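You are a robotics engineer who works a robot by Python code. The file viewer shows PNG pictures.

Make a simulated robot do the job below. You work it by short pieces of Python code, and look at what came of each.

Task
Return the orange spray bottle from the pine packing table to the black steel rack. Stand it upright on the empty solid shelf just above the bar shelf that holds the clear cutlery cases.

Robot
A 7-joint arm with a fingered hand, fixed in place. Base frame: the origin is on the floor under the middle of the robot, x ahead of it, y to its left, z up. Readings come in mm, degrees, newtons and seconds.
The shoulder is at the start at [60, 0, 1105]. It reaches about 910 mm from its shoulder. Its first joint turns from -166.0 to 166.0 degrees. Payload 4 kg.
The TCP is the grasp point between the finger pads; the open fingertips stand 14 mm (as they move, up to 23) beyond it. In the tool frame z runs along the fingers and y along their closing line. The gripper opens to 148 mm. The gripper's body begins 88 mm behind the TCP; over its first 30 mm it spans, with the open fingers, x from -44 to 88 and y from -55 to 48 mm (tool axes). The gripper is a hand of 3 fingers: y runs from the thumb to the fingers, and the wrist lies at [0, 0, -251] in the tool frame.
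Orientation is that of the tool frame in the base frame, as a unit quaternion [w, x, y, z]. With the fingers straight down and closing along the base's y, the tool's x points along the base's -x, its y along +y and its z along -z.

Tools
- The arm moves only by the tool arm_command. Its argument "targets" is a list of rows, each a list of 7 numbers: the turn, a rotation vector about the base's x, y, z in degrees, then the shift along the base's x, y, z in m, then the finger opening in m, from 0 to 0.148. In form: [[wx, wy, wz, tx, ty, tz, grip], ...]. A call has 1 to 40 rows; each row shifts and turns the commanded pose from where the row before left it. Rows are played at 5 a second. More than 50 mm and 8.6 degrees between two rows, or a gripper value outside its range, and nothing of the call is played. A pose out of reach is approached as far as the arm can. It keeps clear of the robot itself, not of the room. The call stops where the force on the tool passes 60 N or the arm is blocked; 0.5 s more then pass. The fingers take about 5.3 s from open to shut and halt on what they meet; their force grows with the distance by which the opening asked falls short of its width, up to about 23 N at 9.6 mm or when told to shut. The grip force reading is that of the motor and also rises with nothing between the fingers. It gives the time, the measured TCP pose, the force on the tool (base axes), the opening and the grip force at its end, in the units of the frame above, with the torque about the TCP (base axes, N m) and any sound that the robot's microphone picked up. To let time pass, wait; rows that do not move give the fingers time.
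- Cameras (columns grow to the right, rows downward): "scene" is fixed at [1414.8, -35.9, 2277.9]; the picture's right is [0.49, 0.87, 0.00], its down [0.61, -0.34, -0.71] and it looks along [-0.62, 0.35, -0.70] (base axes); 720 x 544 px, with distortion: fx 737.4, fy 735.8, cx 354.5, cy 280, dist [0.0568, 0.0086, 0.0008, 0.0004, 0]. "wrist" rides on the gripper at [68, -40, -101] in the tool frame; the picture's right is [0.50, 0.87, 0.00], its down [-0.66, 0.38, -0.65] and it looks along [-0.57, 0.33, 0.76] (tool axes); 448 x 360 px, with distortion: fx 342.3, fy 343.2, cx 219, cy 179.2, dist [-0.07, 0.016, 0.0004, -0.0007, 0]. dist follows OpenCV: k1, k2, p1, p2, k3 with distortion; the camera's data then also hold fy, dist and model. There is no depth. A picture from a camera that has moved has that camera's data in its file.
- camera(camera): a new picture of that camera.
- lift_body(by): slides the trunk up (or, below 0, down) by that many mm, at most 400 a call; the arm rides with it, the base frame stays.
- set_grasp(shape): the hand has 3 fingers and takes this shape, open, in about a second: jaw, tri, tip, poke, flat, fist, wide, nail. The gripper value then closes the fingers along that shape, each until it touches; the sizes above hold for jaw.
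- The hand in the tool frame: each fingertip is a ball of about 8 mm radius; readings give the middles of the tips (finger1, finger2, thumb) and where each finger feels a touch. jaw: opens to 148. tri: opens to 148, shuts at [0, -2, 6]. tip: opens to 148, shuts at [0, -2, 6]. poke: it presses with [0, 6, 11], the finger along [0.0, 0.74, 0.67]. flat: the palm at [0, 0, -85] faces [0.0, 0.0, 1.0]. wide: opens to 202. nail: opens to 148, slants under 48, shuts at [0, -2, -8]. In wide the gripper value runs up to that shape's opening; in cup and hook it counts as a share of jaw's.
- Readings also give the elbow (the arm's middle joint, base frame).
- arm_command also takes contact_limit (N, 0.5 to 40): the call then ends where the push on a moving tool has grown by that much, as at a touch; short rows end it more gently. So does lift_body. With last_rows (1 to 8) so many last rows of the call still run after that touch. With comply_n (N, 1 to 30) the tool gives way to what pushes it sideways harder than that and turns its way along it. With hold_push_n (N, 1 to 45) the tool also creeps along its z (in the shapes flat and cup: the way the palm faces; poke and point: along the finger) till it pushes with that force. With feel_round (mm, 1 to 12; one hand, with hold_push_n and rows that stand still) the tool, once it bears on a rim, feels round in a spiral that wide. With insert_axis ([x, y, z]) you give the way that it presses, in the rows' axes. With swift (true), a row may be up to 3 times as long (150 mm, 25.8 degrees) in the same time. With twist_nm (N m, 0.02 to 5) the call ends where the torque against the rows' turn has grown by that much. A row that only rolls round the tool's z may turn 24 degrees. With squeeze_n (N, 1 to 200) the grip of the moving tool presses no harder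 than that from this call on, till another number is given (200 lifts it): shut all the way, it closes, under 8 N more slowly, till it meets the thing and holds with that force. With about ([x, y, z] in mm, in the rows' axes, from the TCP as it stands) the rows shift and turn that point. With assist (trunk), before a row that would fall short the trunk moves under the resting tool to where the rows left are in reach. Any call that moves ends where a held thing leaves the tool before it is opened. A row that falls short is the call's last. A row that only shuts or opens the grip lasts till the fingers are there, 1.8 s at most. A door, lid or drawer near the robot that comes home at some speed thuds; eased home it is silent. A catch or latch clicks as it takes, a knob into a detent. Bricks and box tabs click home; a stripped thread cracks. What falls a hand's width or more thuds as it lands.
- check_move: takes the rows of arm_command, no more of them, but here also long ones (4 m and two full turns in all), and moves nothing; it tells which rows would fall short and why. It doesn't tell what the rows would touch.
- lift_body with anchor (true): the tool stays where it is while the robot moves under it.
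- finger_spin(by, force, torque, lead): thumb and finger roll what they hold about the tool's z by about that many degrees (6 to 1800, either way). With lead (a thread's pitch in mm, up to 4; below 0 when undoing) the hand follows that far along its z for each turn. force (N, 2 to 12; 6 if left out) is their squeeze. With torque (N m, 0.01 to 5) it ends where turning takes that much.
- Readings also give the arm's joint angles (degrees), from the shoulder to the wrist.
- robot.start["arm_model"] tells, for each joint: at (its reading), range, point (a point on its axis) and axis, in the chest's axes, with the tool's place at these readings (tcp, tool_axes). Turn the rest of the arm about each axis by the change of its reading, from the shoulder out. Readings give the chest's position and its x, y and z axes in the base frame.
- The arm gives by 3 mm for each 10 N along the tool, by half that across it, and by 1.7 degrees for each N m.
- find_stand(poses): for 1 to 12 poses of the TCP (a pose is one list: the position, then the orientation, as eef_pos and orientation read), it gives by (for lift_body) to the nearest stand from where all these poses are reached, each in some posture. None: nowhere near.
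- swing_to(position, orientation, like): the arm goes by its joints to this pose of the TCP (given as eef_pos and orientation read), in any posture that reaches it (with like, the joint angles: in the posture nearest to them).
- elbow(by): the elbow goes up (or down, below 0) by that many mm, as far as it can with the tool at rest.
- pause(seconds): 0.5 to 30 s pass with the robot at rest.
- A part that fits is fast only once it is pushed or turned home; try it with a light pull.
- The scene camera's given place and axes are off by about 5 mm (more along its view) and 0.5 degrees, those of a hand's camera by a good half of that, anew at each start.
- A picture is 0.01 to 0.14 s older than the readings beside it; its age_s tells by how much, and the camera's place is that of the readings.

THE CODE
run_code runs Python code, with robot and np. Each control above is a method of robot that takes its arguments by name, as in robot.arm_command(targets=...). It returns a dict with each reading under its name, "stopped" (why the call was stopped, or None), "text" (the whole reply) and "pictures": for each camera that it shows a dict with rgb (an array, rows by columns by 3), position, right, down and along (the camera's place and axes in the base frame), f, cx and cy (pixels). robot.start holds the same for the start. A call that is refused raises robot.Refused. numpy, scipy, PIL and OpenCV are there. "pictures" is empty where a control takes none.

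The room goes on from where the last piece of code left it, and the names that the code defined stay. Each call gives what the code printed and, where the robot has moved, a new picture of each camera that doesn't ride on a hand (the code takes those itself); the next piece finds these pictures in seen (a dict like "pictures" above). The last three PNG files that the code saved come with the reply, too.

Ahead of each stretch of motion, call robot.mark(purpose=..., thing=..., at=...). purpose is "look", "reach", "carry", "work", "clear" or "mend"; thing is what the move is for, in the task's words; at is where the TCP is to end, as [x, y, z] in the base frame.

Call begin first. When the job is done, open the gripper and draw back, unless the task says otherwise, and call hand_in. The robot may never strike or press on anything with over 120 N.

Request:
begin()

```text
The code runs in /workdir/runs/start0.
t: 0.0
eef_pos: [139.0, 292.0, 1360.0]
orientation: [0.0, 0.0, 1.0, 0.001]
contact_force: [0.8, -1.0, 0.5]
torque: [0.01, 0.01, 0.02]
width: 147.9
gripper_force: 0.1
shape: jaw
fingertips: [[70.9, 41.2, 6.3], [-70.7, 41.2, 5.8], [0.1, -82.3, 6.2]]
joint angles: [-60.3, -2.2, 13.5, 67.4, 0.6, 114.7, -15.9]
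elbow: [64.3, 22.3, 1443.2]
trunk travel left (down, up): [-540.0, 50.0]
chest position: [-0.3, 0.1, 1104.4]
chest axes: [[1.0, 0.0004, 0.0], [-0.0004, 1.0, -0.0001], [0.0, 0.0001, 1.0]]
at 0 s; pictures: scene
```

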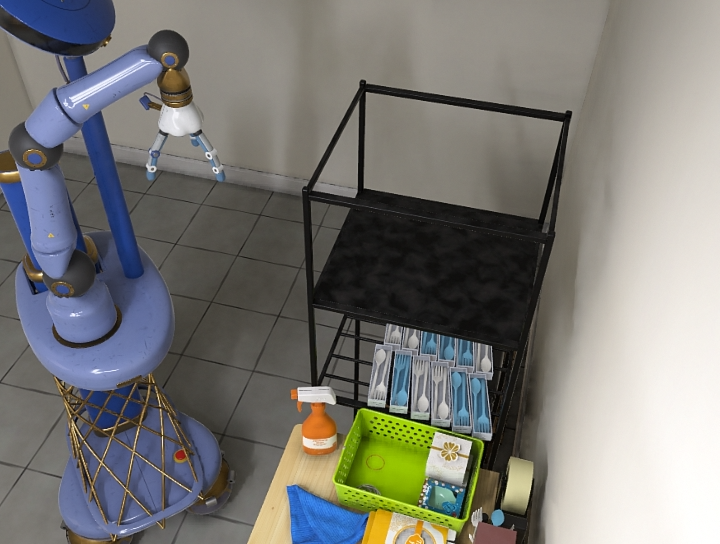

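```python
from PIL import Image
import cv2
s=robot.start
for k,v in s.items():
    if k not in('pictures','text'): print(k,v)
print(s['pictures'].keys())
for k,v in s['pictures'].items(): print(k,{a:b for a,b in v.items() if a!='rgb'})
sc=s['pictures']['scene']
w=robot.camera(camera='wrist')
print(w['text'])
wp=w['pictures']['wrist']
print({a:b for a,b in wp.items() if a!='rgb'})
Image.fromarray(wp['rgb']).resize((896,720),Image.LANCZOS).save('w0.png')
Image.fromarray(sc['rgb']).resize((1440,1088),Image.LANCZOS).save('s0.png')
Image.fromarray(sc['rgb']).crop((260,360,400,480)).resize((1120,960),Image.BICUBIC).save('s0c.png')
```

```text
stopped None
t 0.0
eef_pos [139.0, 292.0, 1360.0]
orientation [0.0, 0.0, 1.0, 0.001]
contact_force [0.8, -1.0, 0.5]
torque [0.01, 0.01, 0.02]
width 147.9
gripper_force 0.1
shape jaw
fingertips [[70.9, 41.2, 6.3], [-70.7, 41.2, 5.8], [0.1, -82.3, 6.2]]
joint angles [-60.3, -2.2, 13.5, 67.4, 0.6, 114.7, -15.9]
elbow [64.3, 22.3, 1443.2]
trunk travel left (down, up) [-540.0, 50.0]
chest position [-0.3, 0.1, 1104.4]
chest axes [[1.0, 0.0004, 0.0], [-0.0004, 1.0, -0.0001], [0.0, 0.0001, 1.0]]
arm_model {'at': [-60.34, -2.15, 13.48, 67.36, 0.58, 114.73, -15.95], 'range': [[-164.0, 164.0], [-84.0, 118.0], [-147.0, 147.0], [2.0, 147.0], [-164.0, 164.0], [-115.0, 115.0], [-172.0, 172.0]], 'point': [[60.0, -0.1, -161.7], [60.0, -0.1, 0.2], [58.2, -3.4, 101.1], [64.0, 23.9, 337.9], [85.3, 99.7, 414.4], [140.2, 291.7, 506.4], [140.1, 291.7, 436.4]], 'axis': [[0.0, 0.0001, -1.0], [-0.8689, 0.4949, 0.0001], [-0.0185, -0.0327, 0.9993], [-0.9603, 0.2788, -0.0087], [0.2497, 0.8732, 0.4185], [-0.9615, 0.2747, 0.0005], [-0.0004, 0.0004, -1.0]], 'slides': [False, False, False, False, False, False, False], 'tcp': [140.1, 291.8, 255.7], 'tool_axes': [[-1.0, -0.0001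, 0.0004], [-0.0001, 1.0, 0.0004], [-0.0004, 0.0004, -1.0]]}
dict_keys(['scene', 'wrist'])
scene {'position': array([1414.8,  -35.9, 2277.9]), 'right': array([0.4909, 0.8712, 0.    ]), 'down': array([ 0.6109, -0.3442, -0.713 ]), 'along': array([-0.6212,  0.35  , -0.7012]), 'f': 737.4, 'cx': 354.5, 'cy': 280.0, 'fy': 735.8, 'dist': array([0.0568, 0.0086, 0.0008, 0.0004, 0.    ]), 'model': 'radial', 'age_s': 0.035}
wrist {'position': array([  72.1,  253.2, 1462.3]), 'right': array([-5.016e-01,  8.651e-01, -3.000e-04]), 'down': array([0.6547, 0.3799, 0.6534]), 'along': array([ 0.5654,  0.3276, -0.757 ]), 'f': 342.3, 'cx': 219.0, 'cy': 179.2, 'fy': 343.2, 'dist': array([-0.07  ,  0.016 ,  0.0004, -0.0007,  0.    ]), 'model': 'radial', 'age_s': 0.042}
taken
{'position': array([  72.1,  253.2, 1462.3]), 'right': array([-5.016e-01,  8.651e-01, -3.000e-04]), 'down': array([0.6547, 0.3799, 0.6534]), 'along': array([ 0.5654,  0.3276, -0.757 ]), 'f': 342.3, 'cx': 219.0, 'cy': 179.2, 'fy': 343.2, 'dist': array([-0.07  ,  0.016 ,  0.0004, -0.0007,  0.    ]), 'model': 'radial', 'age_s': 0.042}
at 0 s; pictures: w0.png, s0.png, s0c.png
```

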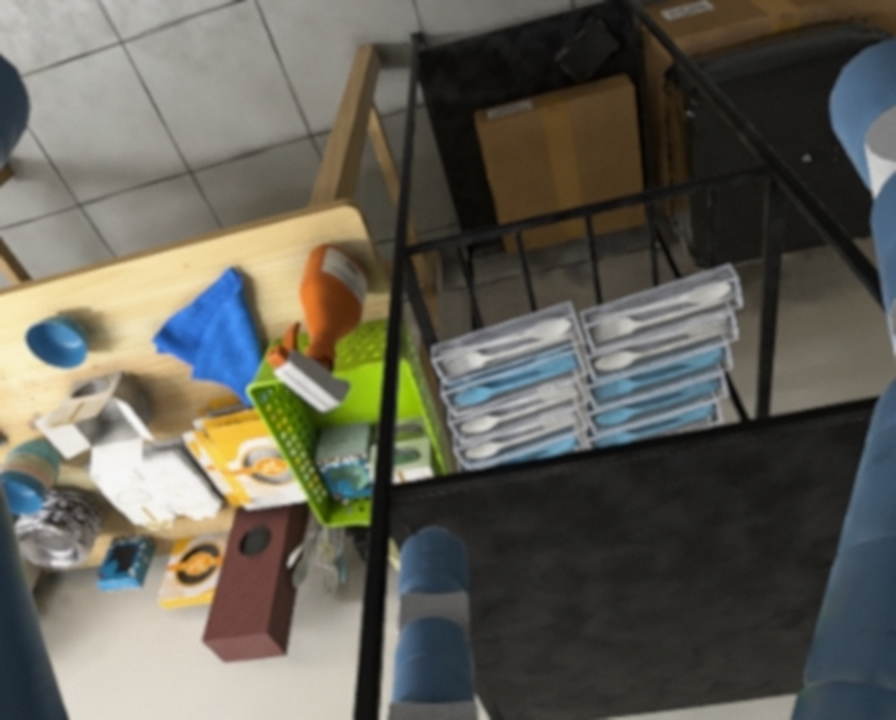

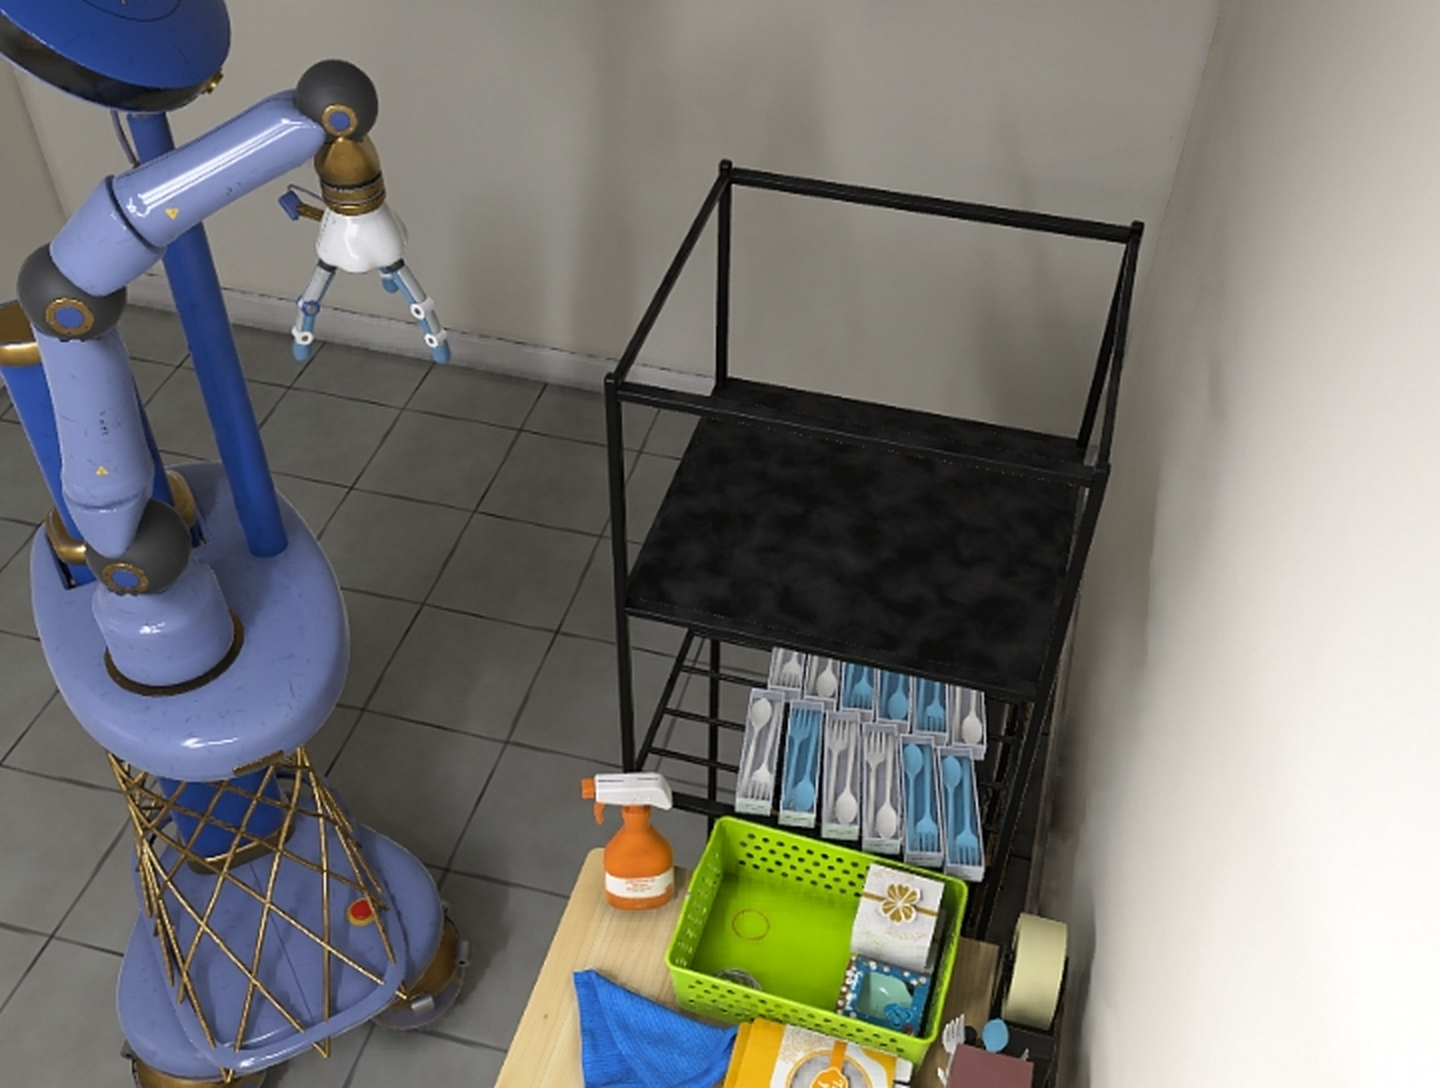

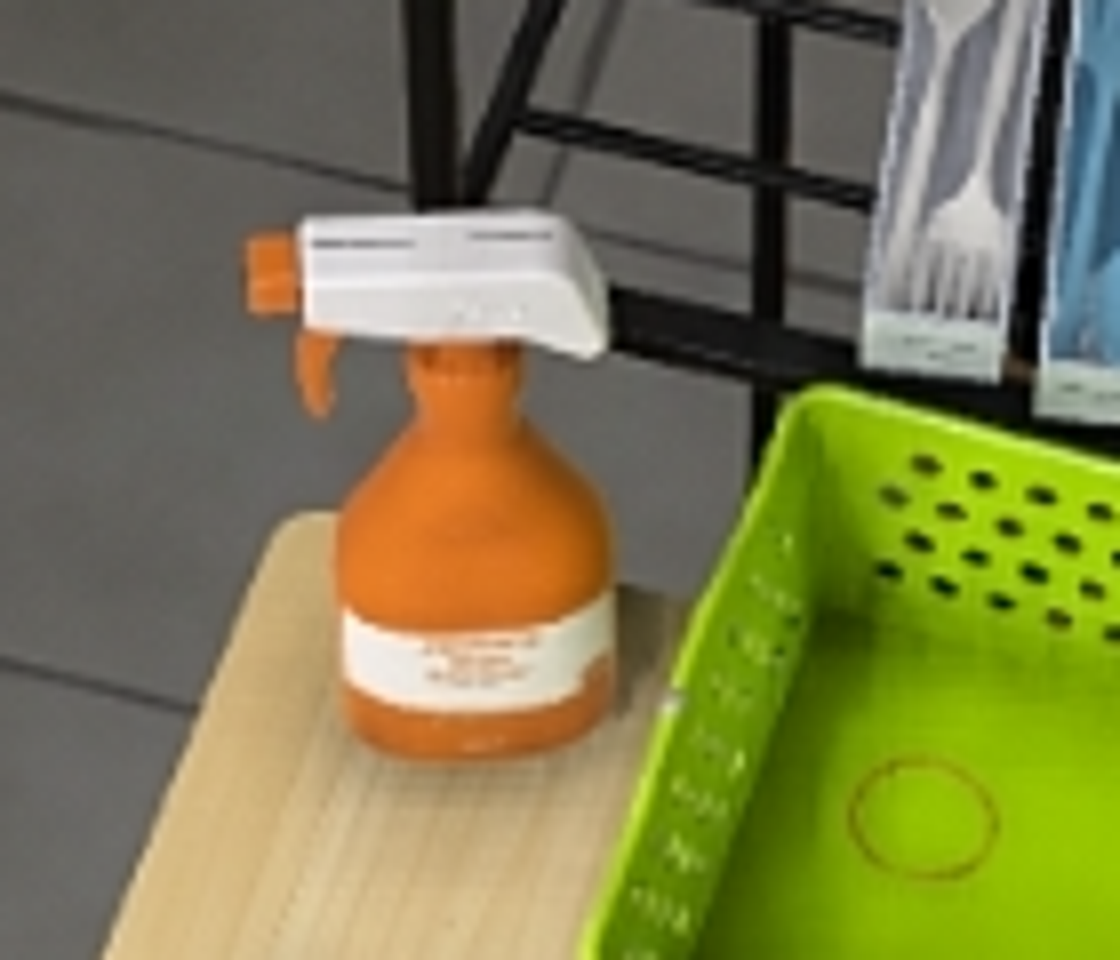

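```python
from PIL import ImageDraw
def K(c): return np.array([[c['f'],0,c['cx']],[0,c['fy'],c['cy']],[0,0,1.]])
def Rm(c): return np.array([c['right'],c['down'],c['along']])
def ray(c,u,v):
    p=cv2.undistortPoints(np.array([[[u,v]]],float),K(c),np.array(c['dist'],float))[0,0]
    d=Rm(c).T@np.array([p[0],p[1],1]); return np.array(c['position'],float),d/np.linalg.norm(d)
def proj(c,P):
    P=np.atleast_2d(np.array(P,float)); Q=(P-c['position'])@Rm(c).T
    uv,_=cv2.projectPoints(Q,np.zeros(3),np.zeros(3),K(c),np.array(c['dist'],float)); return uv[:,0]
def tri(*obs):
    A=np.zeros((3,3));b=np.zeros(3);rs=[]
    for c,u,v in obs:
        o,d=ray(c,u,v);M=np.eye(3)-np.outer(d,d);A+=M;b+=M@o;rs.append((o,M))
    P=np.linalg.solve(A,b); return P.round(1),[round(float(np.linalg.norm(M@(P-o))),1) for o,M in rs]
def onz(c,u,v,z):
    o,d=ray(c,u,v); return (o+d*(z-o[2])/d[2]).round(1)
def crop(c,box,k,name,gamma=1,step=10,pts=None):
    im=c['rgb'].astype(float)/255
    im=(im**gamma*255).astype(np.uint8)
    I=Image.fromarray(im).crop(box).resize(((box[2]-box[0])*k,(box[3]-box[1])*k),Image.BICUBIC)
    d=ImageDraw.Draw(I)
    for x in range(-(-box[0]//step)*step,box[2],step):
        X=(x-box[0]+.5)*k; d.line([(X,0),(X,8)],fill='red'); d.text((X+2,8),str(x),fill='red')
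        for y in range(-(-box[1]//step)*step,box[3],step):
            Y=(y-box[1]+.5)*k; d.point([(X,Y),(X+1,Y),(X,Y+1),(X+1,Y+1)],fill='red')
    for y in range(-(-box[1]//step)*step,box[3],step):
        Y=(y-box[1]+.5)*k; d.line([(0,Y),(8,Y)],fill='red'); d.text((10,Y-4),str(y),fill='red')
    if pts is not None:
        for u,v in proj(c,pts):
            X=(u-box[0]+.5)*k;Y=(v-box[1]+.5)*k; d.ellipse([X-1.5,Y-1.5,X+1.5,Y+1.5],fill='cyan')
    I.save(name)
crop(wp,(110,90,230,220),8,'a.png')
crop(sc,(280,370,360,470),10,'b.png')
crop(sc,(290,60,590,430),3,'c.png',gamma=.55,step=20)
```

```text
at 0 s; pictures: a.png, b.png, c.png
```

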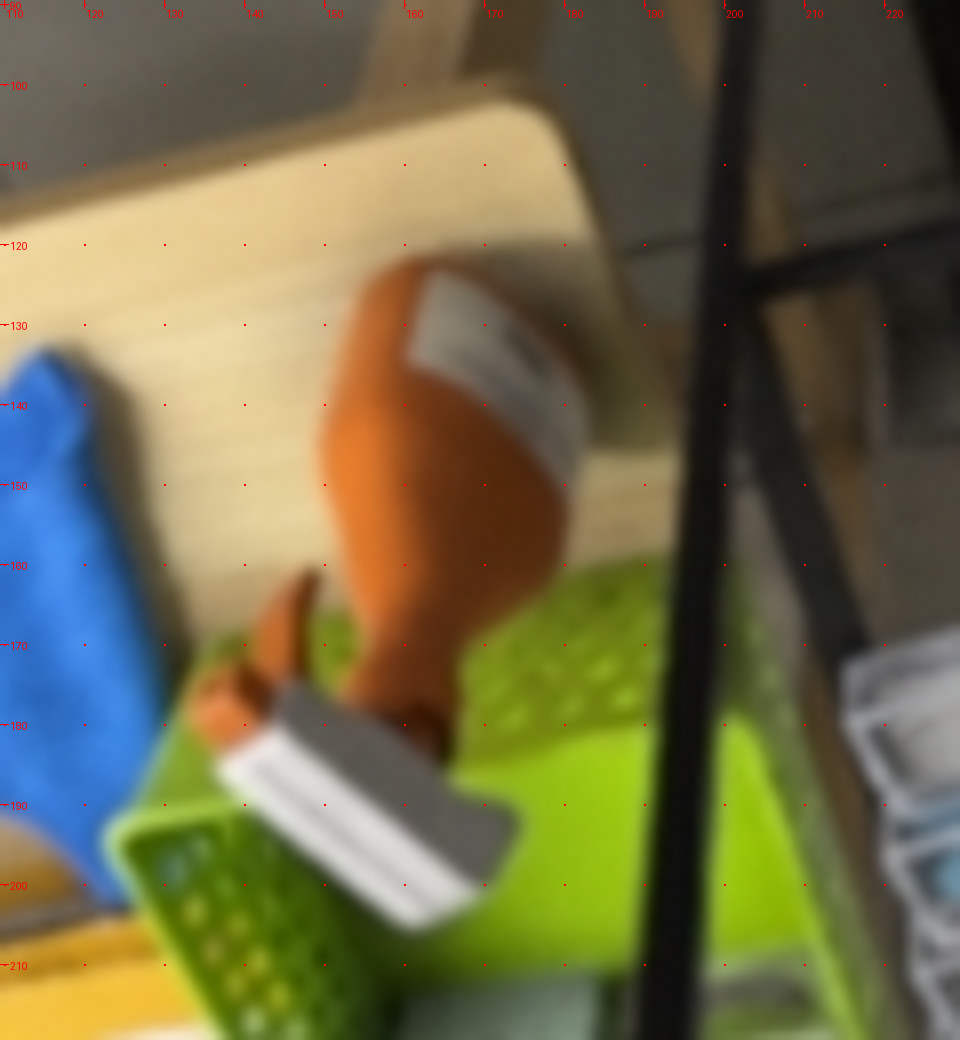

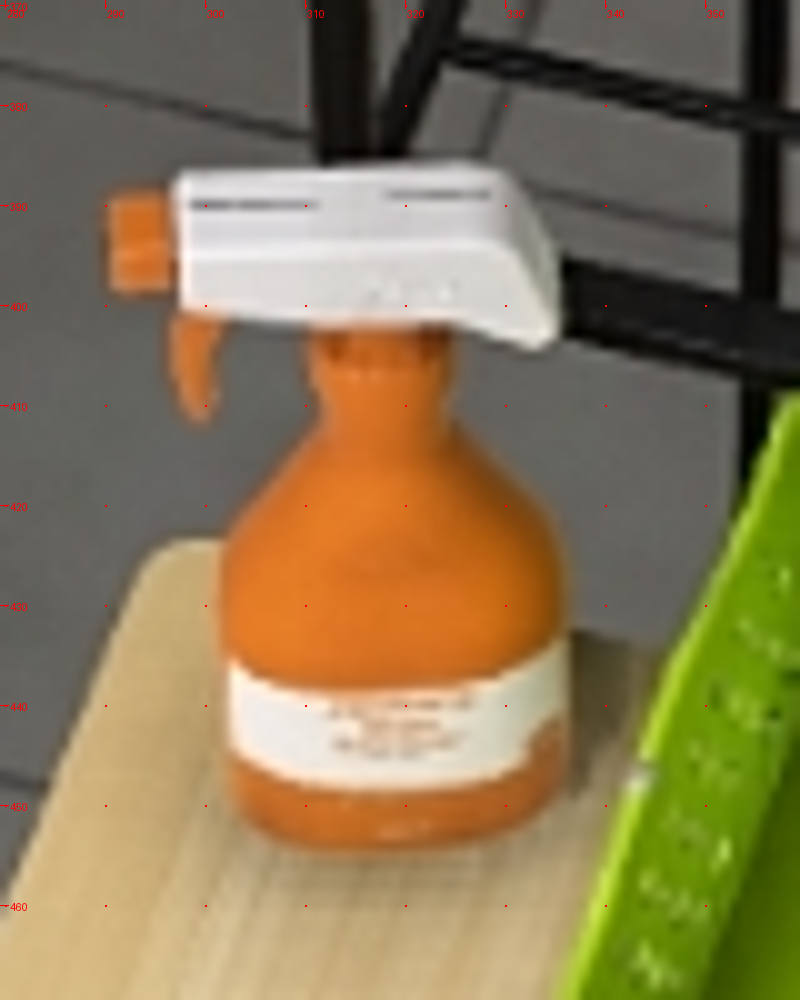

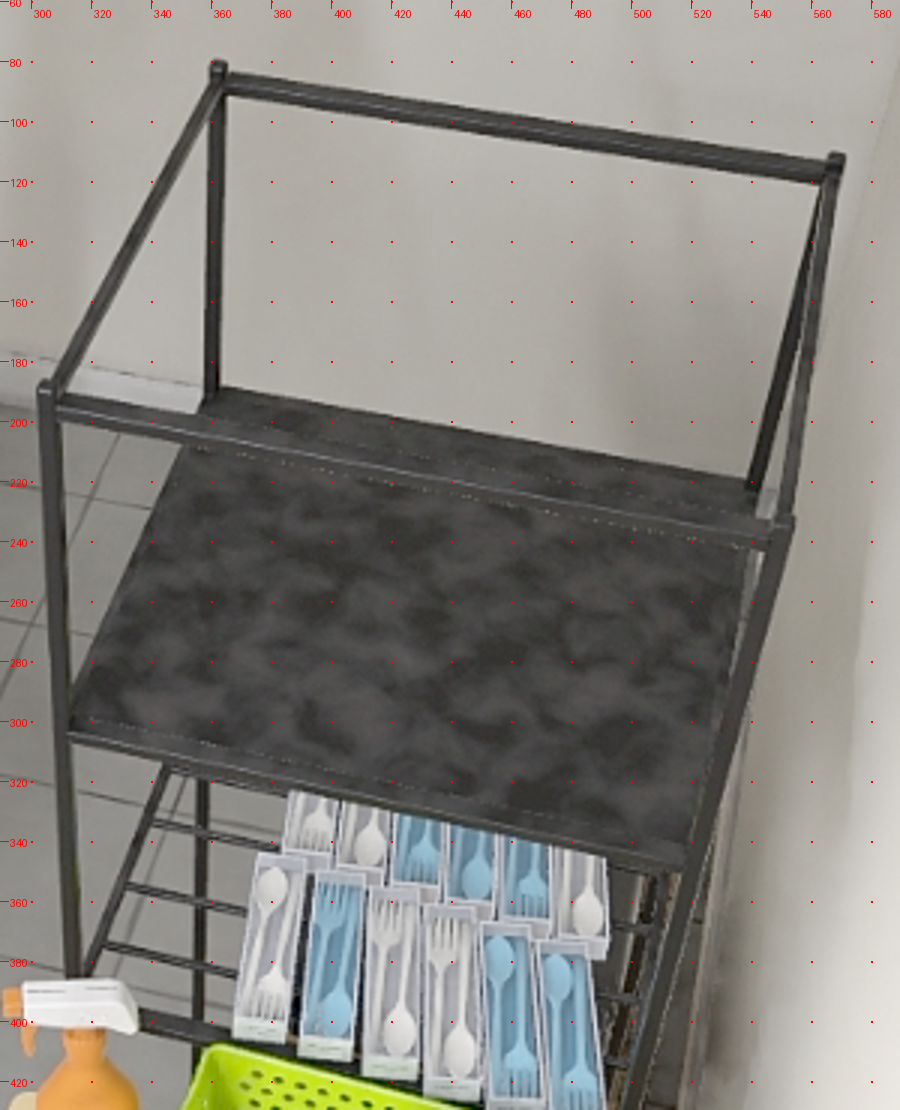

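```python
print('trigger tip',tri((sc,299.3,411.5),(wp,148.3,160.8)))
print('nozzle centre',tri((sc,293.5,393.5),(wp,138,178)))
print('head top front centre',tri((sc,297,390.3),(wp,140,183)))
print('head top rear centre',tri((sc,329,389.3),(wp,165,203.5)))
print('table corner',tri((sc,295.5,424),(wp,176,103)))
print('basket corner near rack',tri((sc,361,409),(wp,199,159)))
print('basket corner front',tri((sc,333.5,481),(wp,123,193)))
print('shelf corner',tri((sc,311,302),(wp,191,247)))
print('barshelf corner',tri((sc,315,388),(wp,200,126)))
crop(wp,(170,0,448,360),3,'a.png',gamma=.5,step=20)
crop(wp,(170,220,260,290),10,'b.png',gamma=.5)
crop(sc,(295,280,365,330),12,'c.png',gamma=.5)
```

```text
trigger tip (array([510.2, 337.2, 913.6]), [4.7, 4.7])
nozzle centre (array([505.4, 327.4, 979.2]), [2.7, 2.7])
head top front centre (array([507.5, 334.5, 987.8]), [1.9, 1.9])
head top rear centre (array([536.5, 397.5, 984.1]), [2.2, 2.2])
table corner (array([442.4, 351.7, 768.2]), [4.3, 4.3])
basket corner near rack (array([520.6, 471.9, 826. ]), [14.2, 14.2])
basket corner front (array([673.1, 332.5, 862.9]), [2.0, 2.0])
shelf corner (array([ 432. ,  414. , 1154.9]), [1.6, 1.6])
barshelf corner (array([424.4, 412.2, 847.5]), [1.0, 1.0])
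at 0 s; pictures: a.png, b.png, c.png
```

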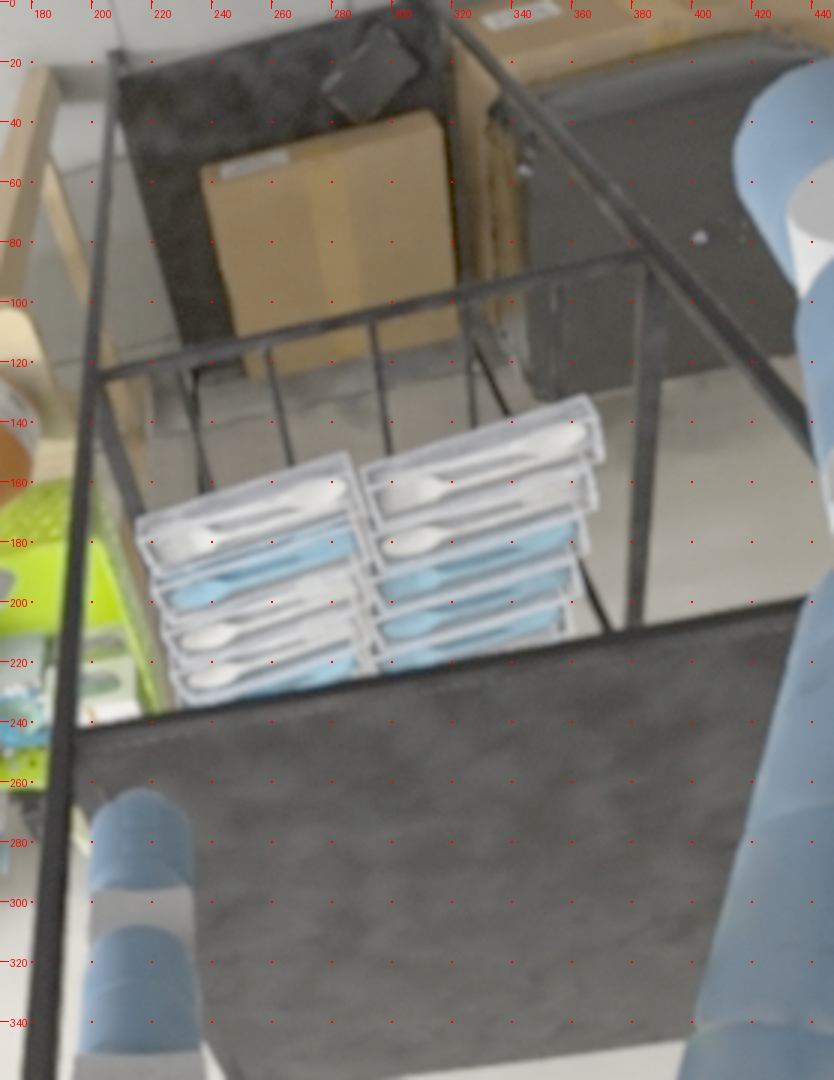

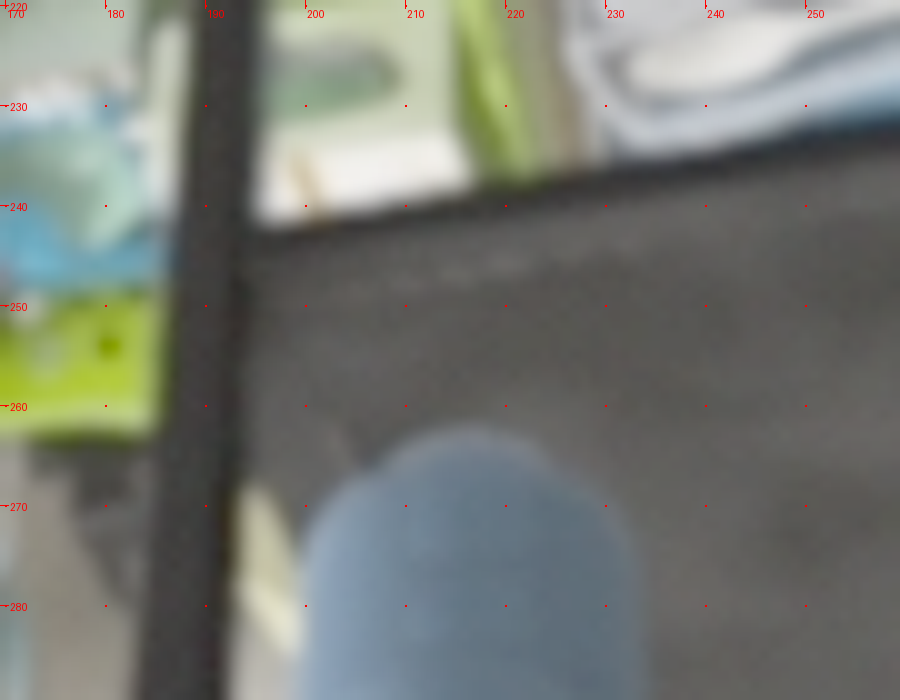

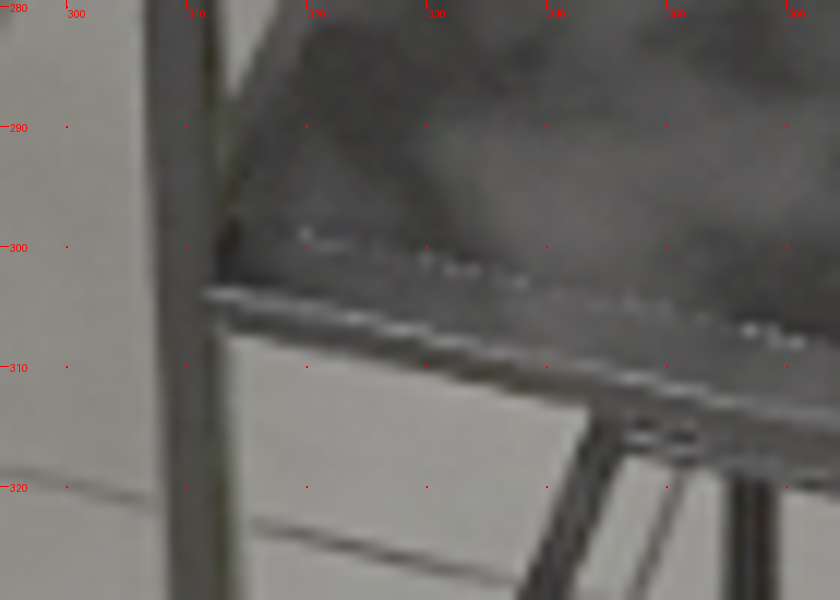

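```python
for z in (1145,1155,1165):
    print(z,[onz(sc,u,v,z) for u,v in [(310.5,302),(360,190),(540,222),(522,345)]])
    print('   wrist front edge',[onz(wp,u,v,z) for u,v in [(200,245),(300,228),(430,203)]], 'back',[onz(wp,u,v,z) for u,v in [(280,359),(395,346)]])
for z in (1430,1450,1470,1490):
    print(z,[onz(sc,u,v,z) for u,v in [(305,188),(362.5,81),(568,112),(551,233)]])
print('barshelf B',tri((sc,345,314),(wp,386,86)))
print('case1 corners',tri((sc,375,344),(wp,288,166)),tri((sc,367,398),(wp,216,180)))
for z in (755,765,775):
    print(z,'table edge',[onz(sc,u,v,z) for u,v in [(293,427),(280,459),(248,543)]],[onz(wp,u,v,z) for u,v in [(170,102.5),(110,118.5),(2,148)]])
```

```text
1145 [array([ 423.5,  415.3, 1145. ]), array([ 137.6,  699.5, 1145. ]), array([ 455.7, 1009.4, 1145. ]), array([ 738. ,  730.6, 1145. ])]
   wrist front edge [array([ 433.5,  430.3, 1145. ]), array([ 330.1,  534.2, 1145. ]), array([ 203.4,  656.2, 1145. ])] back [array([ 713.6,  789. , 1145. ]), array([ 536.4,  977.6, 1145. ])]
1155 [array([ 432.2,  411.3, 1155. ]), array([ 148.9,  693. , 1155. ]), array([ 464.2, 1000.2, 1155. ]), array([ 744. ,  723.8, 1155. ])]
   wrist front edge [array([ 422.1,  424.8, 1155. ]), array([ 322. ,  525.4, 1155. ]), array([ 199.3,  643.5, 1155. ])] back [array([ 693.3,  772.1, 1155. ]), array([ 521.7,  954.7, 1155. ])]
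1165 [array([ 441. ,  407.3, 1165. ]), array([ 160.2,  686.5, 1165. ]), array([ 472.6,  990.9, 1165. ]), array([ 749.9,  717.1, 1165. ])]
   wrist front edge [array([ 410.7,  419.2, 1165. ]), array([ 313.8,  516.5, 1165. ]), array([ 195.1,  630.8, 1165. ])] back [array([ 673.1,  755.2, 1165. ]), array([ 507.1,  931.9, 1165. ])]
1430 [array([ 403. ,  427.5, 1430. ]), array([ 114.7,  717.2, 1430. ]), array([ 442.6, 1030. , 1430. ]), array([ 729.7,  743.8, 1430. ])]
1450 [array([ 426.9,  416.6, 1450. ]), array([ 145.3,  699.5, 1450. ]), array([ 465.5, 1004.9, 1450. ]), array([ 745.9,  725.4, 1450. ])]
1470 [array([ 450.7,  405.7, 1470. ]), array([ 176. ,  681.7, 1470. ]), array([ 488.5,  979.8, 1470. ]), array([ 762.1,  707. , 1470. ])]
1490 [array([ 474.6,  394.7, 1490. ]), array([ 206.7,  663.9, 1490. ]), array([ 511.4,  954.6, 1490. ]), array([ 778.2,  688.6, 1490. ])]
barshelf B (array([173.4, 664.7, 793.8]), [45.5, 45.5])
case1 corners (array([396.2, 604.2, 881.9]), [9.5, 9.5]) (array([522.2, 503.3, 866.2]), [2.9, 2.9])
755 table edge [array([438.9, 341.5, 755. ]), array([504., 276., 755.]), array([656.1, 129.1, 755. ])] [array([456. , 345.5, 755. ]), array([565.7, 238.6, 755. ]), array([790.4,  18.9, 755. ])]
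765 table edge [array([445.3, 339.1, 765. ]), array([510. , 273.9, 765. ]), array([661.1, 128. , 765. ])] [array([450.5, 344.1, 765. ]), array([558.7, 238.8, 765. ]), array([780.2,  22.2, 765. ])]
775 table edge [array([451.7, 336.6, 775. ]), array([516. , 271.9, 775. ]), array([666. , 126.9, 775. ])] [array([445.1, 342.8, 775. ]), array([551.8, 239. , 775. ]), array([770.1,  25.5, 775. ])]
at 0 s; pictures: none, as the robot has not moved
```

```python
from scipy.spatial.transform import Rotation as Ro, Slerp
from scipy.optimize import least_squares
am=s['arm_model']; q0=np.array(am['at']); rng=np.array(am['range'])
chest0=np.array(s['chest position'])
def fk(q,chest=chest0):
    R=np.eye(3);p=np.zeros(3);pts=[]
    for i in range(7):
        a=np.array(am['axis'][i]);a/=np.linalg.norm(a);c=np.array(am['point'][i])
        pts.append(R@c+p+chest)
        Ri=Ro.from_rotvec(a*np.radians(q[i]-q0[i])).as_matrix()
        p=p+R@(c-Ri@c);R=R@Ri
    return R@np.array(am['tcp'])+p+chest, R@np.array(am['tool_axes']).T, np.array(pts)
def Rtool(az,pit):
    a,p=np.radians([az,pit]); z=np.array([np.cos(a)*np.cos(p),np.sin(a)*np.cos(p),-np.sin(p)])
    x=np.array([np.cos(a)*np.sin(p),np.sin(a)*np.sin(p),np.cos(p)]); return np.array([x,np.cross(z,x),z]).T
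def ik(P,R,qi,chest=chest0,w=0.02):
    def f(q):
        p,r,_=fk(q,chest); return np.r_[p-P,5*np.degrees(Ro.from_matrix(r@R.T).as_rotvec()),w*(q-qi)]
    r=least_squares(f,np.clip(qi,rng[:,0]+.1,rng[:,1]-.1),bounds=(rng[:,0],rng[:,1])); return r.x,np.linalg.norm(r.fun[:6])
def quat(R): x=Ro.from_matrix(R).as_quat(); return [float(x[3]),float(x[0]),float(x[1]),float(x[2])]
def Rof(r): o=r['orientation']; return Ro.from_quat([o[1],o[2],o[3],o[0]]).as_matrix()
np.set_printoptions(precision=1,suppress=True,linewidth=160)
tips=np.array(s['fingertips'])@Rof(s).T+s['eef_pos']
print(proj(sc,tips),proj(wp,tips))
crop(sc,(125,80,245,195),8,'a.png',pts=tips)
def bottle(cx,cy,z0,az,a=41,b=27):
    u=np.array([np.cos(np.radians(az)),np.sin(np.radians(az)),0]);v=np.array([-u[1],u[0],0]);P=[]
    for h,aa,bb in [(3,a,b),(25,a,b),(65,a,b),(90,a,b),(150,14,14),(180,16,16)]:
        for t in np.linspace(0,2*np.pi,48,endpoint=False): P.append(np.array([cx,cy,z0+h])+aa*np.cos(t)*u+bb*np.sin(t)*v)
    return np.array(P)
print('neck',tri((sc,317.7,412),(wp,161,168)),tri((sc,317.5,404),(wp,159,178)),'base',tri((sc,319.5,446),(wp,168,137)))
B=bottle(524,374,768,65)
crop(wp,(110,90,230,220),8,'b.png',pts=B)
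crop(sc,(280,370,360,470),10,'c.png',pts=B)
```

```text
[[198.8 146.9]
 [223.7 181. ]
 [154.4 180.8]] [[439.9  45.1]
 [219.4 271. ]
 [ -2.7  42.4]]
neck (array([524.4, 372.6, 902.2]), [1.7, 1.7]) (array([525.3, 372.9, 933.3]), [1.8, 1.8]) base (array([530.1, 372.6, 775.3]), [4.8, 4.8])
at 0 s; pictures: a.png, b.png, c.png
```

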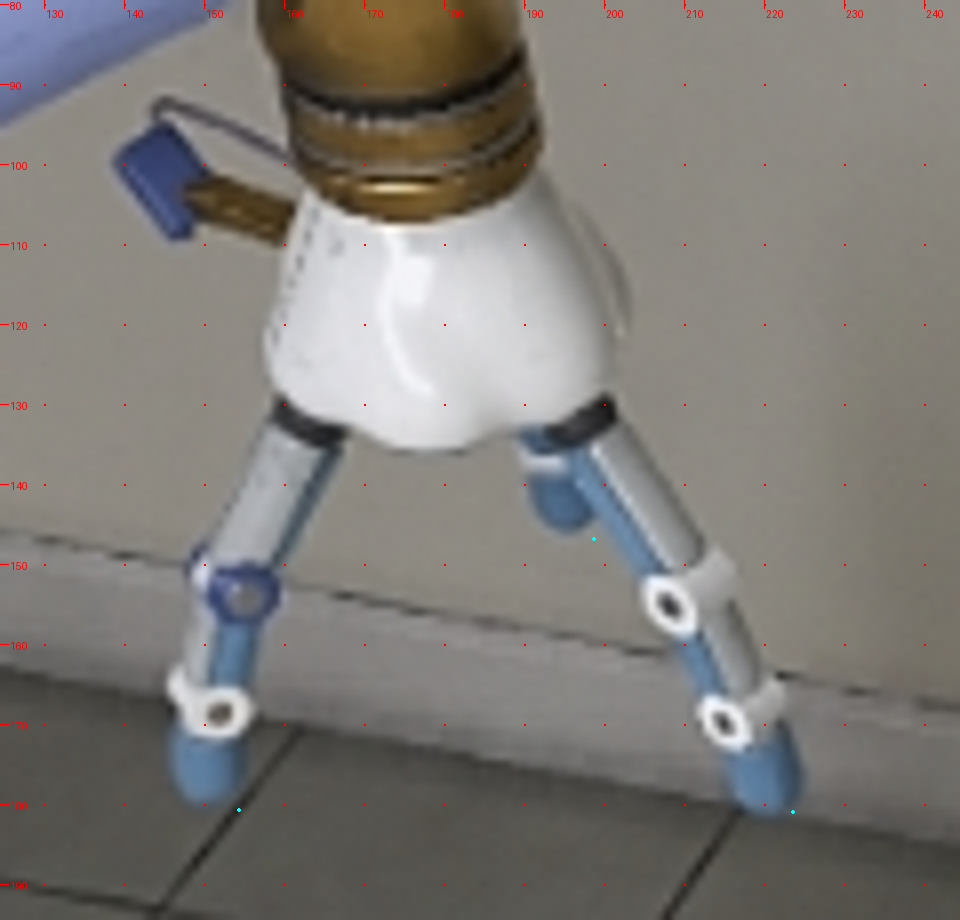

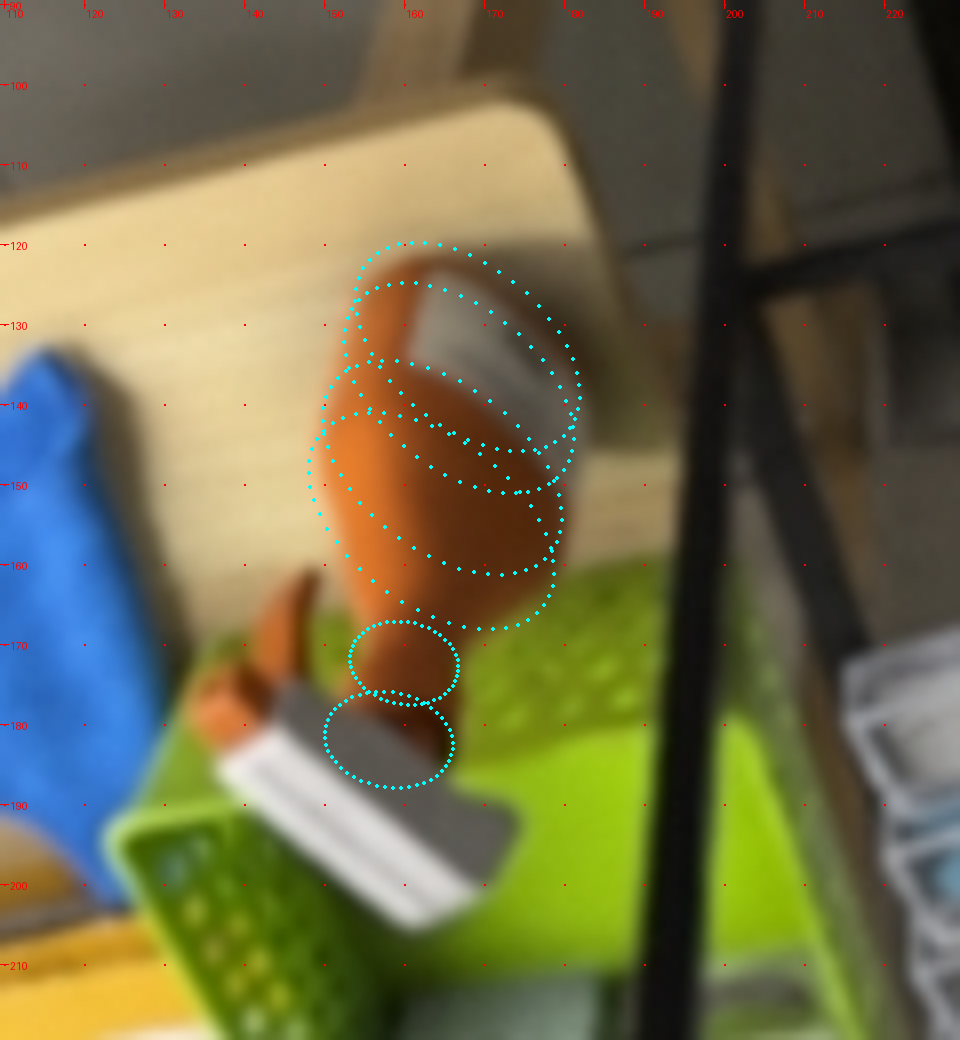

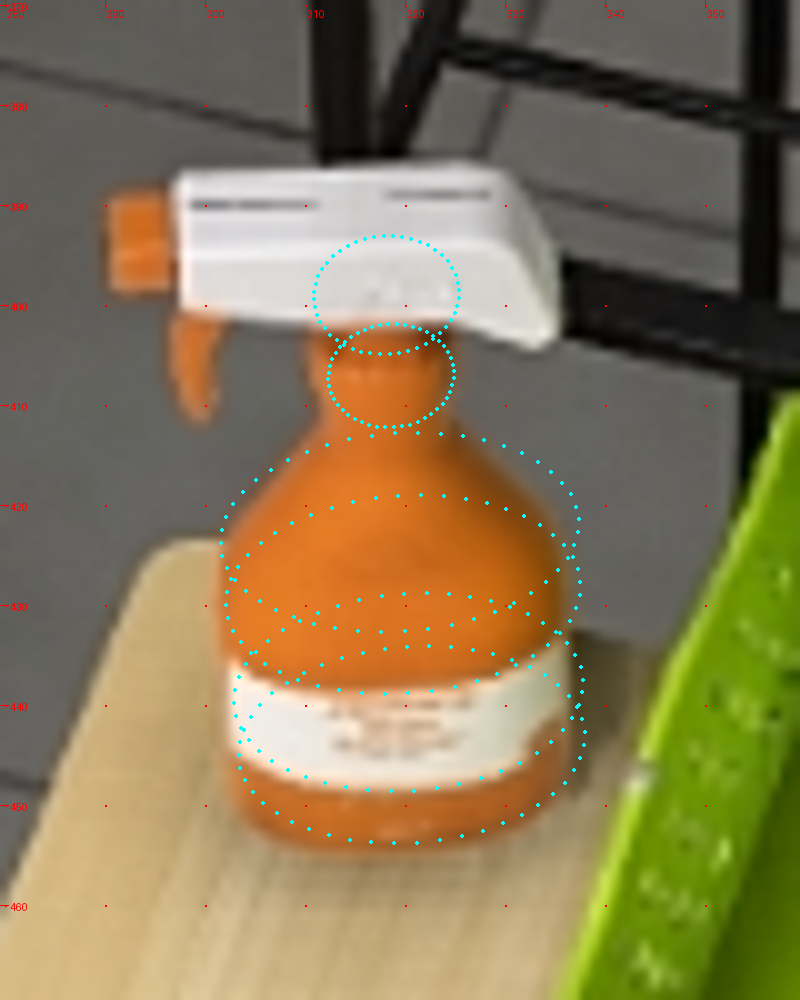

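```python
obs=np.array([[195.2,142.2],[220,177],[150.6,176.2]])
def rotcam(c,rv):
    d=dict(c);R=Ro.from_rotvec(rv).as_matrix()
    for k in('right','down','along'): d[k]=R@c[k]
    return d
r=least_squares(lambda x:np.r_[(proj(rotcam(sc,x),tips)-obs).ravel(),x*60],np.zeros(3));print(np.degrees(r.x).round(2).tolist(),r.fun)
scrv=r.x; sc2=rotcam(sc,scrv)
for n,a,b in [('trigger',(299.3,411.5),(148.3,160.8)),('nozzle',(293.5,393.5),(138,178)),('topfront',(297,390.3),(140,183)),('toprear',(329,389.3),(165,203.5)),('tablecorner',(295.5,424),(176,103)),('basket',(333.5,481),(123,193)),('shelf',(311,302),(191,247)),('bar',(315,388),(200,126)),('neck',(317.7,412),(161,168)),('neck2',(317.5,404),(159,178)),('base',(319.5,446),(168,137))]:
    print(n,tri((sc2,*a),(wp,*b)))
for z in (1145,1155):
    print(z,[onz(sc2,u,v,z) for u,v in [(310.5,302),(360,190),(540,222),(522,345)]])
for z in (1440,1450):
    print(z,[onz(sc2,u,v,z) for u,v in [(305,188),(362.5,81),(568,112),(551,233)]])
for z in (750,760,770):
    print(z,'table edge',[onz(sc2,u,v,z)[:2].sum()*.707 for u,v in [(293,427),(280,459),(248,543)]],[onz(wp,u,v,z)[:2].sum()*.707 for u,v in [(170,102.5),(110,118.5),(2,148)]])
rs=np.random.default_rng(0)
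for name,P,R in [('grasp',[540,372,822],Rtool(65,15)),('place',[380,600,1212],Rtool(52,15))]:
    print(name)
    for i in range(12):
        qi=np.array([-40,30,0,90,rs.uniform(-160,160),rs.uniform(-100,100),rs.uniform(-160,160)])
        q,e=ik(np.array(P),R,qi); print(q,round(e,1),fk(q)[2][3])
```

```text
[0.13, -0.41, -0.09] [-0.   0.2  0.1 -0.2 -0.   0.   0.1 -0.4 -0.1]
trigger (array([518.2, 340.6, 904.2]), [2.7, 2.7])
nozzle (array([513.5, 330.6, 970.8]), [0.9, 0.9])
topfront (array([515.6, 337.7, 979.6]), [0.2, 0.2])
toprear (array([544.7, 401.3, 976.1]), [0.9, 0.9])
tablecorner (array([449.6, 355.9, 755.6]), [1.9, 1.9])
basket (array([681.9, 335.7, 854.8]), [0.1, 0.1])
shelf (array([ 440.1,  418. , 1148.2]), [1.2, 1.2])
bar (array([431.5, 417. , 835.7]), [2.7, 2.7])
neck (array([532.4, 376.4, 892.8]), [0.0, 0.0])
neck2 (array([533.4, 376.6, 924.4]), [0.1, 0.1])
base (array([538. , 376.8, 764.1]), [2.7, 2.7])
1145 [array([ 437.4,  417. , 1145. ]), array([ 155. ,  699.2, 1145. ]), array([ 469. , 1009.4, 1145. ]), array([ 749. ,  732.2, 1145. ])]
1155 [array([ 446.,  413., 1155.]), array([ 166.1,  692.7, 1155. ]), array([ 477.3, 1000.2, 1155. ]), array([ 754.9,  725.4, 1155. ])]
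1440 [array([ 428.7,  422.2, 1440. ]), array([ 148.3,  705.7, 1440. ]), array([ 466.6, 1015.3, 1440. ]), array([ 747.4,  734.7, 1440. ])]
1450 [array([ 440.4,  416.7, 1450. ]), array([ 163.4,  696.8, 1450. ]), array([ 477.9, 1002.8, 1450. ]), array([ 755.3,  725.5, 1450. ])]
750 table edge [np.float64(563.5496999999999), np.float64(563.0548), np.float64(566.1655999999999)] [np.float64(568.9935999999999), np.float64(571.0439), np.float64(574.5082)]
760 table edge [np.float64(566.2362999999999), np.float64(565.7414), np.float64(568.8522)] [np.float64(564.2567), np.float64(566.2363), np.float64(569.7005999999999)]
770 table edge [np.float64(568.9229), np.float64(568.428), np.float64(571.5387999999999)] [np.float64(559.4490999999999), np.float64(561.4993999999999), np.float64(564.8222999999999)]
grasp
[ -82.6  118.   -81.9  108.     9.4  -91.4 -172. ] 51.4 [133.6 287.6 942. ]
[ -0.1  71.8  25.1 104.5 -53.1 -52.4  79.8] 0.0 [ 389.8   15.9 1178.4]
[-28.3  67.5  -7.2 104.5 138.1  73.1 -79.3] 0.0 [ 348.   150.  1199.8]
[-12.6  68.   10.6 104.5 131.2  62.4 -90.7] 0.0 [ 375.9   77.7 1197.6]
[-48.9  74.3 -30.9 104.5 -29.2 -85.6 118.3] 0.0 [ 292.6  238.1 1165.5]
[ -80.4  118.   -74.8  104.5 -164.    92.7   -7.1] 2.1 [143.2 282.7 938.1]
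[  16.9   77.    60.3  105.8 -164.    17.4 -172. ] 107.9 [ 386.5  -66.5 1162.8]
[  7.5  75.9  34.  104.5 -55.1 -45.4  73.1] 0.0 [ 393.4  -23.4 1157.2]
[-44.9  72.2 -26.2 104.5 -32.2 -83.3 114.4] 0.0 [ 305.4  221.7 1176.2]
[-53.4  77.2 -36.2 104.5 154.5  88.1 -56.9] 0.0 [ 276.9  255.6 1150.5]
[   2.3   72.9   27.8  104.5  126.2   50.3 -102.2] 0.0 [ 391.3    3.9 1172.7]
[-13.2  67.9  10.  104.5 131.4  62.8 -90.2] 0.0 [ 375.    80.4 1198. ]
place
[-106.1   26.9  -50.4  101.1    5.   -12.6  106.6] 0.0 [  38.6  174.2 1394.1]
[ -64.7   19.5    3.2  101.1 -133.6   21.6 -131.3] 0.0 [ 120.6  133.4 1409.8]
[-41.2  22.2  32.7 101.1  52.  -28.5  34.8] 0.0 [ 163.9  117.4 1404.6]
[-47.3  21.   24.9 101.1  50.9 -26.4  38.3] 0.0 [ 151.3  121.7 1407. ]
[-113.3   32.3  -62.2  101.1  -18.5  -13.4  136.1] 0.0 [  12.6  191.  1380.2]
[ -46.9   21.1   25.5  101.1 -129.    26.6 -141.9] 0.0 [ 152.2  121.4 1406.8]
[-46.4  21.2  26.1 101.1  51.  -26.7  37.8] 0.0 [ 153.1  121.  1406.7]
[-13.1  51.1  85.4 101.1  49.  -55.6   2.6] 0.0 [ 308.3   95.2 1313.7]
[-121.6   51.9  -86.1  101.1  -51.1  -26.7 -172. ] 0.0 [ -48.6  246.  1310.5]
[-59.2  19.7   9.9 101.1  48.  -23.   45.4] 0.0 [ 129.7  129.7 1409.4]
[ -67.6   19.5   -0.4  101.1 -134.6   20.9 -129.3] 0.0 [ 115.8  135.3 1409.8]
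[-116.7   36.5  -69.   101.1  -31.8  -15.5  153.7] 0.0 [  -4.6  203.6 1367.4]
at 0 s; pictures: none, as the robot has not moved
```

```python
A=np.array([438.5,417]);Bp=np.array([159,697]);C=np.array([472,1006]);D=np.array([751,730])
pts=[]
for P in (A,Bp,C,D):
    for z in (1148,1400,1420,1440): pts.append([*P,z])
crop(sc2,(290,170,350,220),16,'a.png',gamma=.5,pts=pts)
crop(sc2,(335,70,395,120),16,'b.png',gamma=.5,pts=pts)
nv=np.array([.7071,.7071,0]);tv=np.array([-.7071,.7071,0]);up=np.array([0,0,1.])
def NT(n,t,z): return n*nv+t*tv+z*up
def rows_from(poses,grips):
    out=[]
    for (p0,R0),(p1,R1),g in zip(poses[:-1],poses[1:],grips):
        out.append([*np.degrees(Ro.from_matrix(R1@R0.T).as_rotvec()),*((np.array(p1)-p0)/1000),g])
    return [[float(x) for x in r] for r in out]
P0=np.array(s['eef_pos']);R0=Rof(s);Rg=Rtool(65,20)
G=np.array([533,377,823.])+12*Rg[:,1]-6*Rg[:,2]
PG=G-115*Rg[:,2]
print(G,PG,np.degrees(Ro.from_matrix(Rg@R0.T).as_rotvec()))
way=[(P0,R0),(PG,Rg),(G,Rg),(G+60*up,Rg),(NT(525,-110,1000),Rg),(NT(520,100,1235),Rg),(NT(715,170,1235),Rg),(NT(715,170,1210),Rg)]
r=robot.check_move(targets=rows_from(way,[.1]*7));print(r['text'])
q=q0.copy()
for (p0,Ra),(p1,Rb) in zip(way[:-1],way[1:]):
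    sl=Slerp([0,1],Ro.from_matrix([Ra,Rb]))
    for i,u in enumerate(np.linspace(0,1,21)[1:]):
        q,e=ik(p0+(p1-p0)*u,sl(u).as_matrix(),q)
        if i%4==3: print(q,round(e,1),fk(q)[2][3],fk(q)[2][5])
    print()
```

```text
[541.5 366.8 825.1] [495.8 268.9 864.4] [ 68.8  43.9 -98.2]
every row is in reach
fingertips at the last pose, as now bent (base frame): [[436.0, 636.0, 1275.0], [416.0, 592.0, 1141.0], [314.0, 665.0, 1208.0]]
[-51.3 -12.2   0.1  98.   14.3  86.3 -18.8] 0.0 [  37.6  -27.7 1441.3] [ 237.2  222.2 1501.5]
[-45.1 -10.7 -11.9 119.   31.3  62.9 -28.8] 0.0 [  45.7  -24.8 1442. ] [ 309.9  152.7 1374.2]
[-38.2   4.  -21.  131.5  65.4  52.  -56.2] 0.0 [ 112.8   25.  1438.1] [ 356.7   95.6 1234.5]
[-28.   29.4 -19.1 133.3 102.4  62.9 -80.4] 0.0 [ 237.7   80.8 1381. ] [ 382.5   61.3 1090.2]
[-19.4  54.9 -10.6 124.  126.4  76.  -83.2] 0.0 [ 341.1   92.1 1268.8] [396.2  55.4 950.1]

[-20.9  56.5  -9.2 120.9 128.7  74.  -82.5] 0.0 [ 342.5  101.7 1260.5] [405.3  75.  942.3]
[-22.3  58.1  -8.  117.6 130.6  72.  -81.7] 0.0 [ 343.8  111.  1251.7] [414.5  94.6 934.4]
[-23.7  59.9  -6.9 114.  132.4  69.9 -80.8] 0.0 [ 344.8  120.  1242.3] [423.6 114.2 926.5]
[-24.9  61.7  -5.8 110.2 133.9  67.7 -79.9] 0.0 [ 345.7  128.7 1232.2] [432.7 133.8 918.7]
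[-26.2  63.6  -4.9 106.1 135.1  65.4 -78.9] 0.0 [ 346.3  137.1 1221.5] [441.9 153.3 910.8]

[-26.2  61.7  -5.  107.3 134.8  64.9 -78.3] 0.0 [ 342.5  135.6 1232.2] [441.9 153.3 922.8]
[-26.3  59.8  -5.1 108.4 134.3  64.4 -77.6] 0.0 [ 338.3  133.9 1242.7] [441.9 153.3 934.8]
[-26.4  57.8  -5.2 109.4 133.9  63.7 -76.9] 0.0 [ 333.9  132.  1253.1] [441.9 153.3 946.8]
[-26.4  55.9  -5.3 110.4 133.4  63.1 -76.1] 0.0 [ 329.1  129.9 1263.2] [441.9 153.3 958.8]
[-26.5  54.   -5.4 111.3 132.9  62.4 -75.3] 0.0 [ 324.1  127.7 1273.1] [441.9 153.3 970.8]

[-26.1  48.9  -6.  117.6 132.2  63.6 -76. ] 0.0 [ 310.7  118.6 1298.5] [423.4 138.7 993.8]
[-25.7  43.7  -6.7 123.5 131.1  64.4 -76.4] 0.0 [ 294.9  108.3 1322.7] [ 404.9  124.  1016.8]
[-25.2  38.4  -7.4 129.  129.6  64.8 -76.3] 0.0 [ 276.6   96.7 1345.9] [ 386.4  109.3 1039.8]
[-24.6  32.8  -8.3 134.1 127.7  64.7 -75.8] 0.0 [ 255.3   83.7 1367.9] [ 367.9   94.6 1062.8]
[-23.9  26.9  -9.2 138.8 125.2  64.2 -74.7] 0.0 [ 230.6   69.3 1388.6] [ 349.4   80.  1085.8]

[-28.8  15.8  -6.4 142.3 129.1  56.  -70.7] 0.0 [ 172.4   57.2 1418.7] [ 319.   109.  1132.8]
[-33.6   5.3  -2.6 143.3 132.8  45.8 -65.7] 0.0 [ 116.6   35.7 1436.4] [ 288.6  137.9 1179.7]
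[-38.2  -3.5   1.9 141.5 135.6  34.6 -60. ] 0.0 [  71.6   10.7 1442.8] [ 258.2  166.9 1226.7]
[-42.6  -9.7   6.2 137.3 136.5  23.1 -53.6] 0.0 [  41.9  -11.1 1442.5] [ 227.8  195.9 1273.7]
[-48.6 -12.9   8.6 130.9 134.6  11.6 -46.1] 0.0 [  29.2  -26.5 1440.8] [ 197.4  224.9 1320.7]

[-44.9  -5.8  13.6 124.2 141.9  10.8 -53.4] 0.0 [  54.7    7.  1443.1] [ 215.1  262.4 1320.7]
[-44.7   1.2  15.5 116.8 151.1   9.  -63.3] 0.0 [  83.1   36.8 1440.4] [ 232.7  299.9 1320.7]
[-49.3   8.   12.3 108.8 157.3   7.1 -70.2] 0.0 [ 107.5   67.3 1433. ] [ 250.4  337.4 1320.8]
[-52.4  14.7  10.2 100.  158.4   4.7 -71.8] 0.0 [ 127.9   98.8 1421.2] [ 268.1  374.8 1320.8]
[-53.3  21.5  10.5  90.3 158.    1.4 -72.3] 0.0 [ 148.2  129.5 1404.6] [ 285.7  412.3 1320.8]

[-54.1  21.7   9.4  90.8 158.2   2.3 -72.3] 0.0 [ 147.5  131.2 1404.1] [ 285.7  412.3 1315.8]
[-54.9  21.9   8.4  91.4 158.5   3.2 -72.3] 0.0 [ 146.9  133.  1403.5] [ 285.7  412.3 1310.8]
[-55.6  22.1   7.3  91.9 158.9   4.  -72.4] 0.0 [ 146.3  134.7 1402.9] [ 285.7  412.3 1305.8]
[-56.4  22.3   6.4  92.4 159.2   4.8 -72.5] 0.0 [ 145.8  136.6 1402.2] [ 285.7  412.3 1300.8]
[-57.1  22.6   5.5  93.  159.6   5.7 -72.6] 0.0 [ 145.3  138.4 1401.5] [ 285.7  412.3 1295.8]
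at 0 s; pictures: scene, a.png, b.png
```

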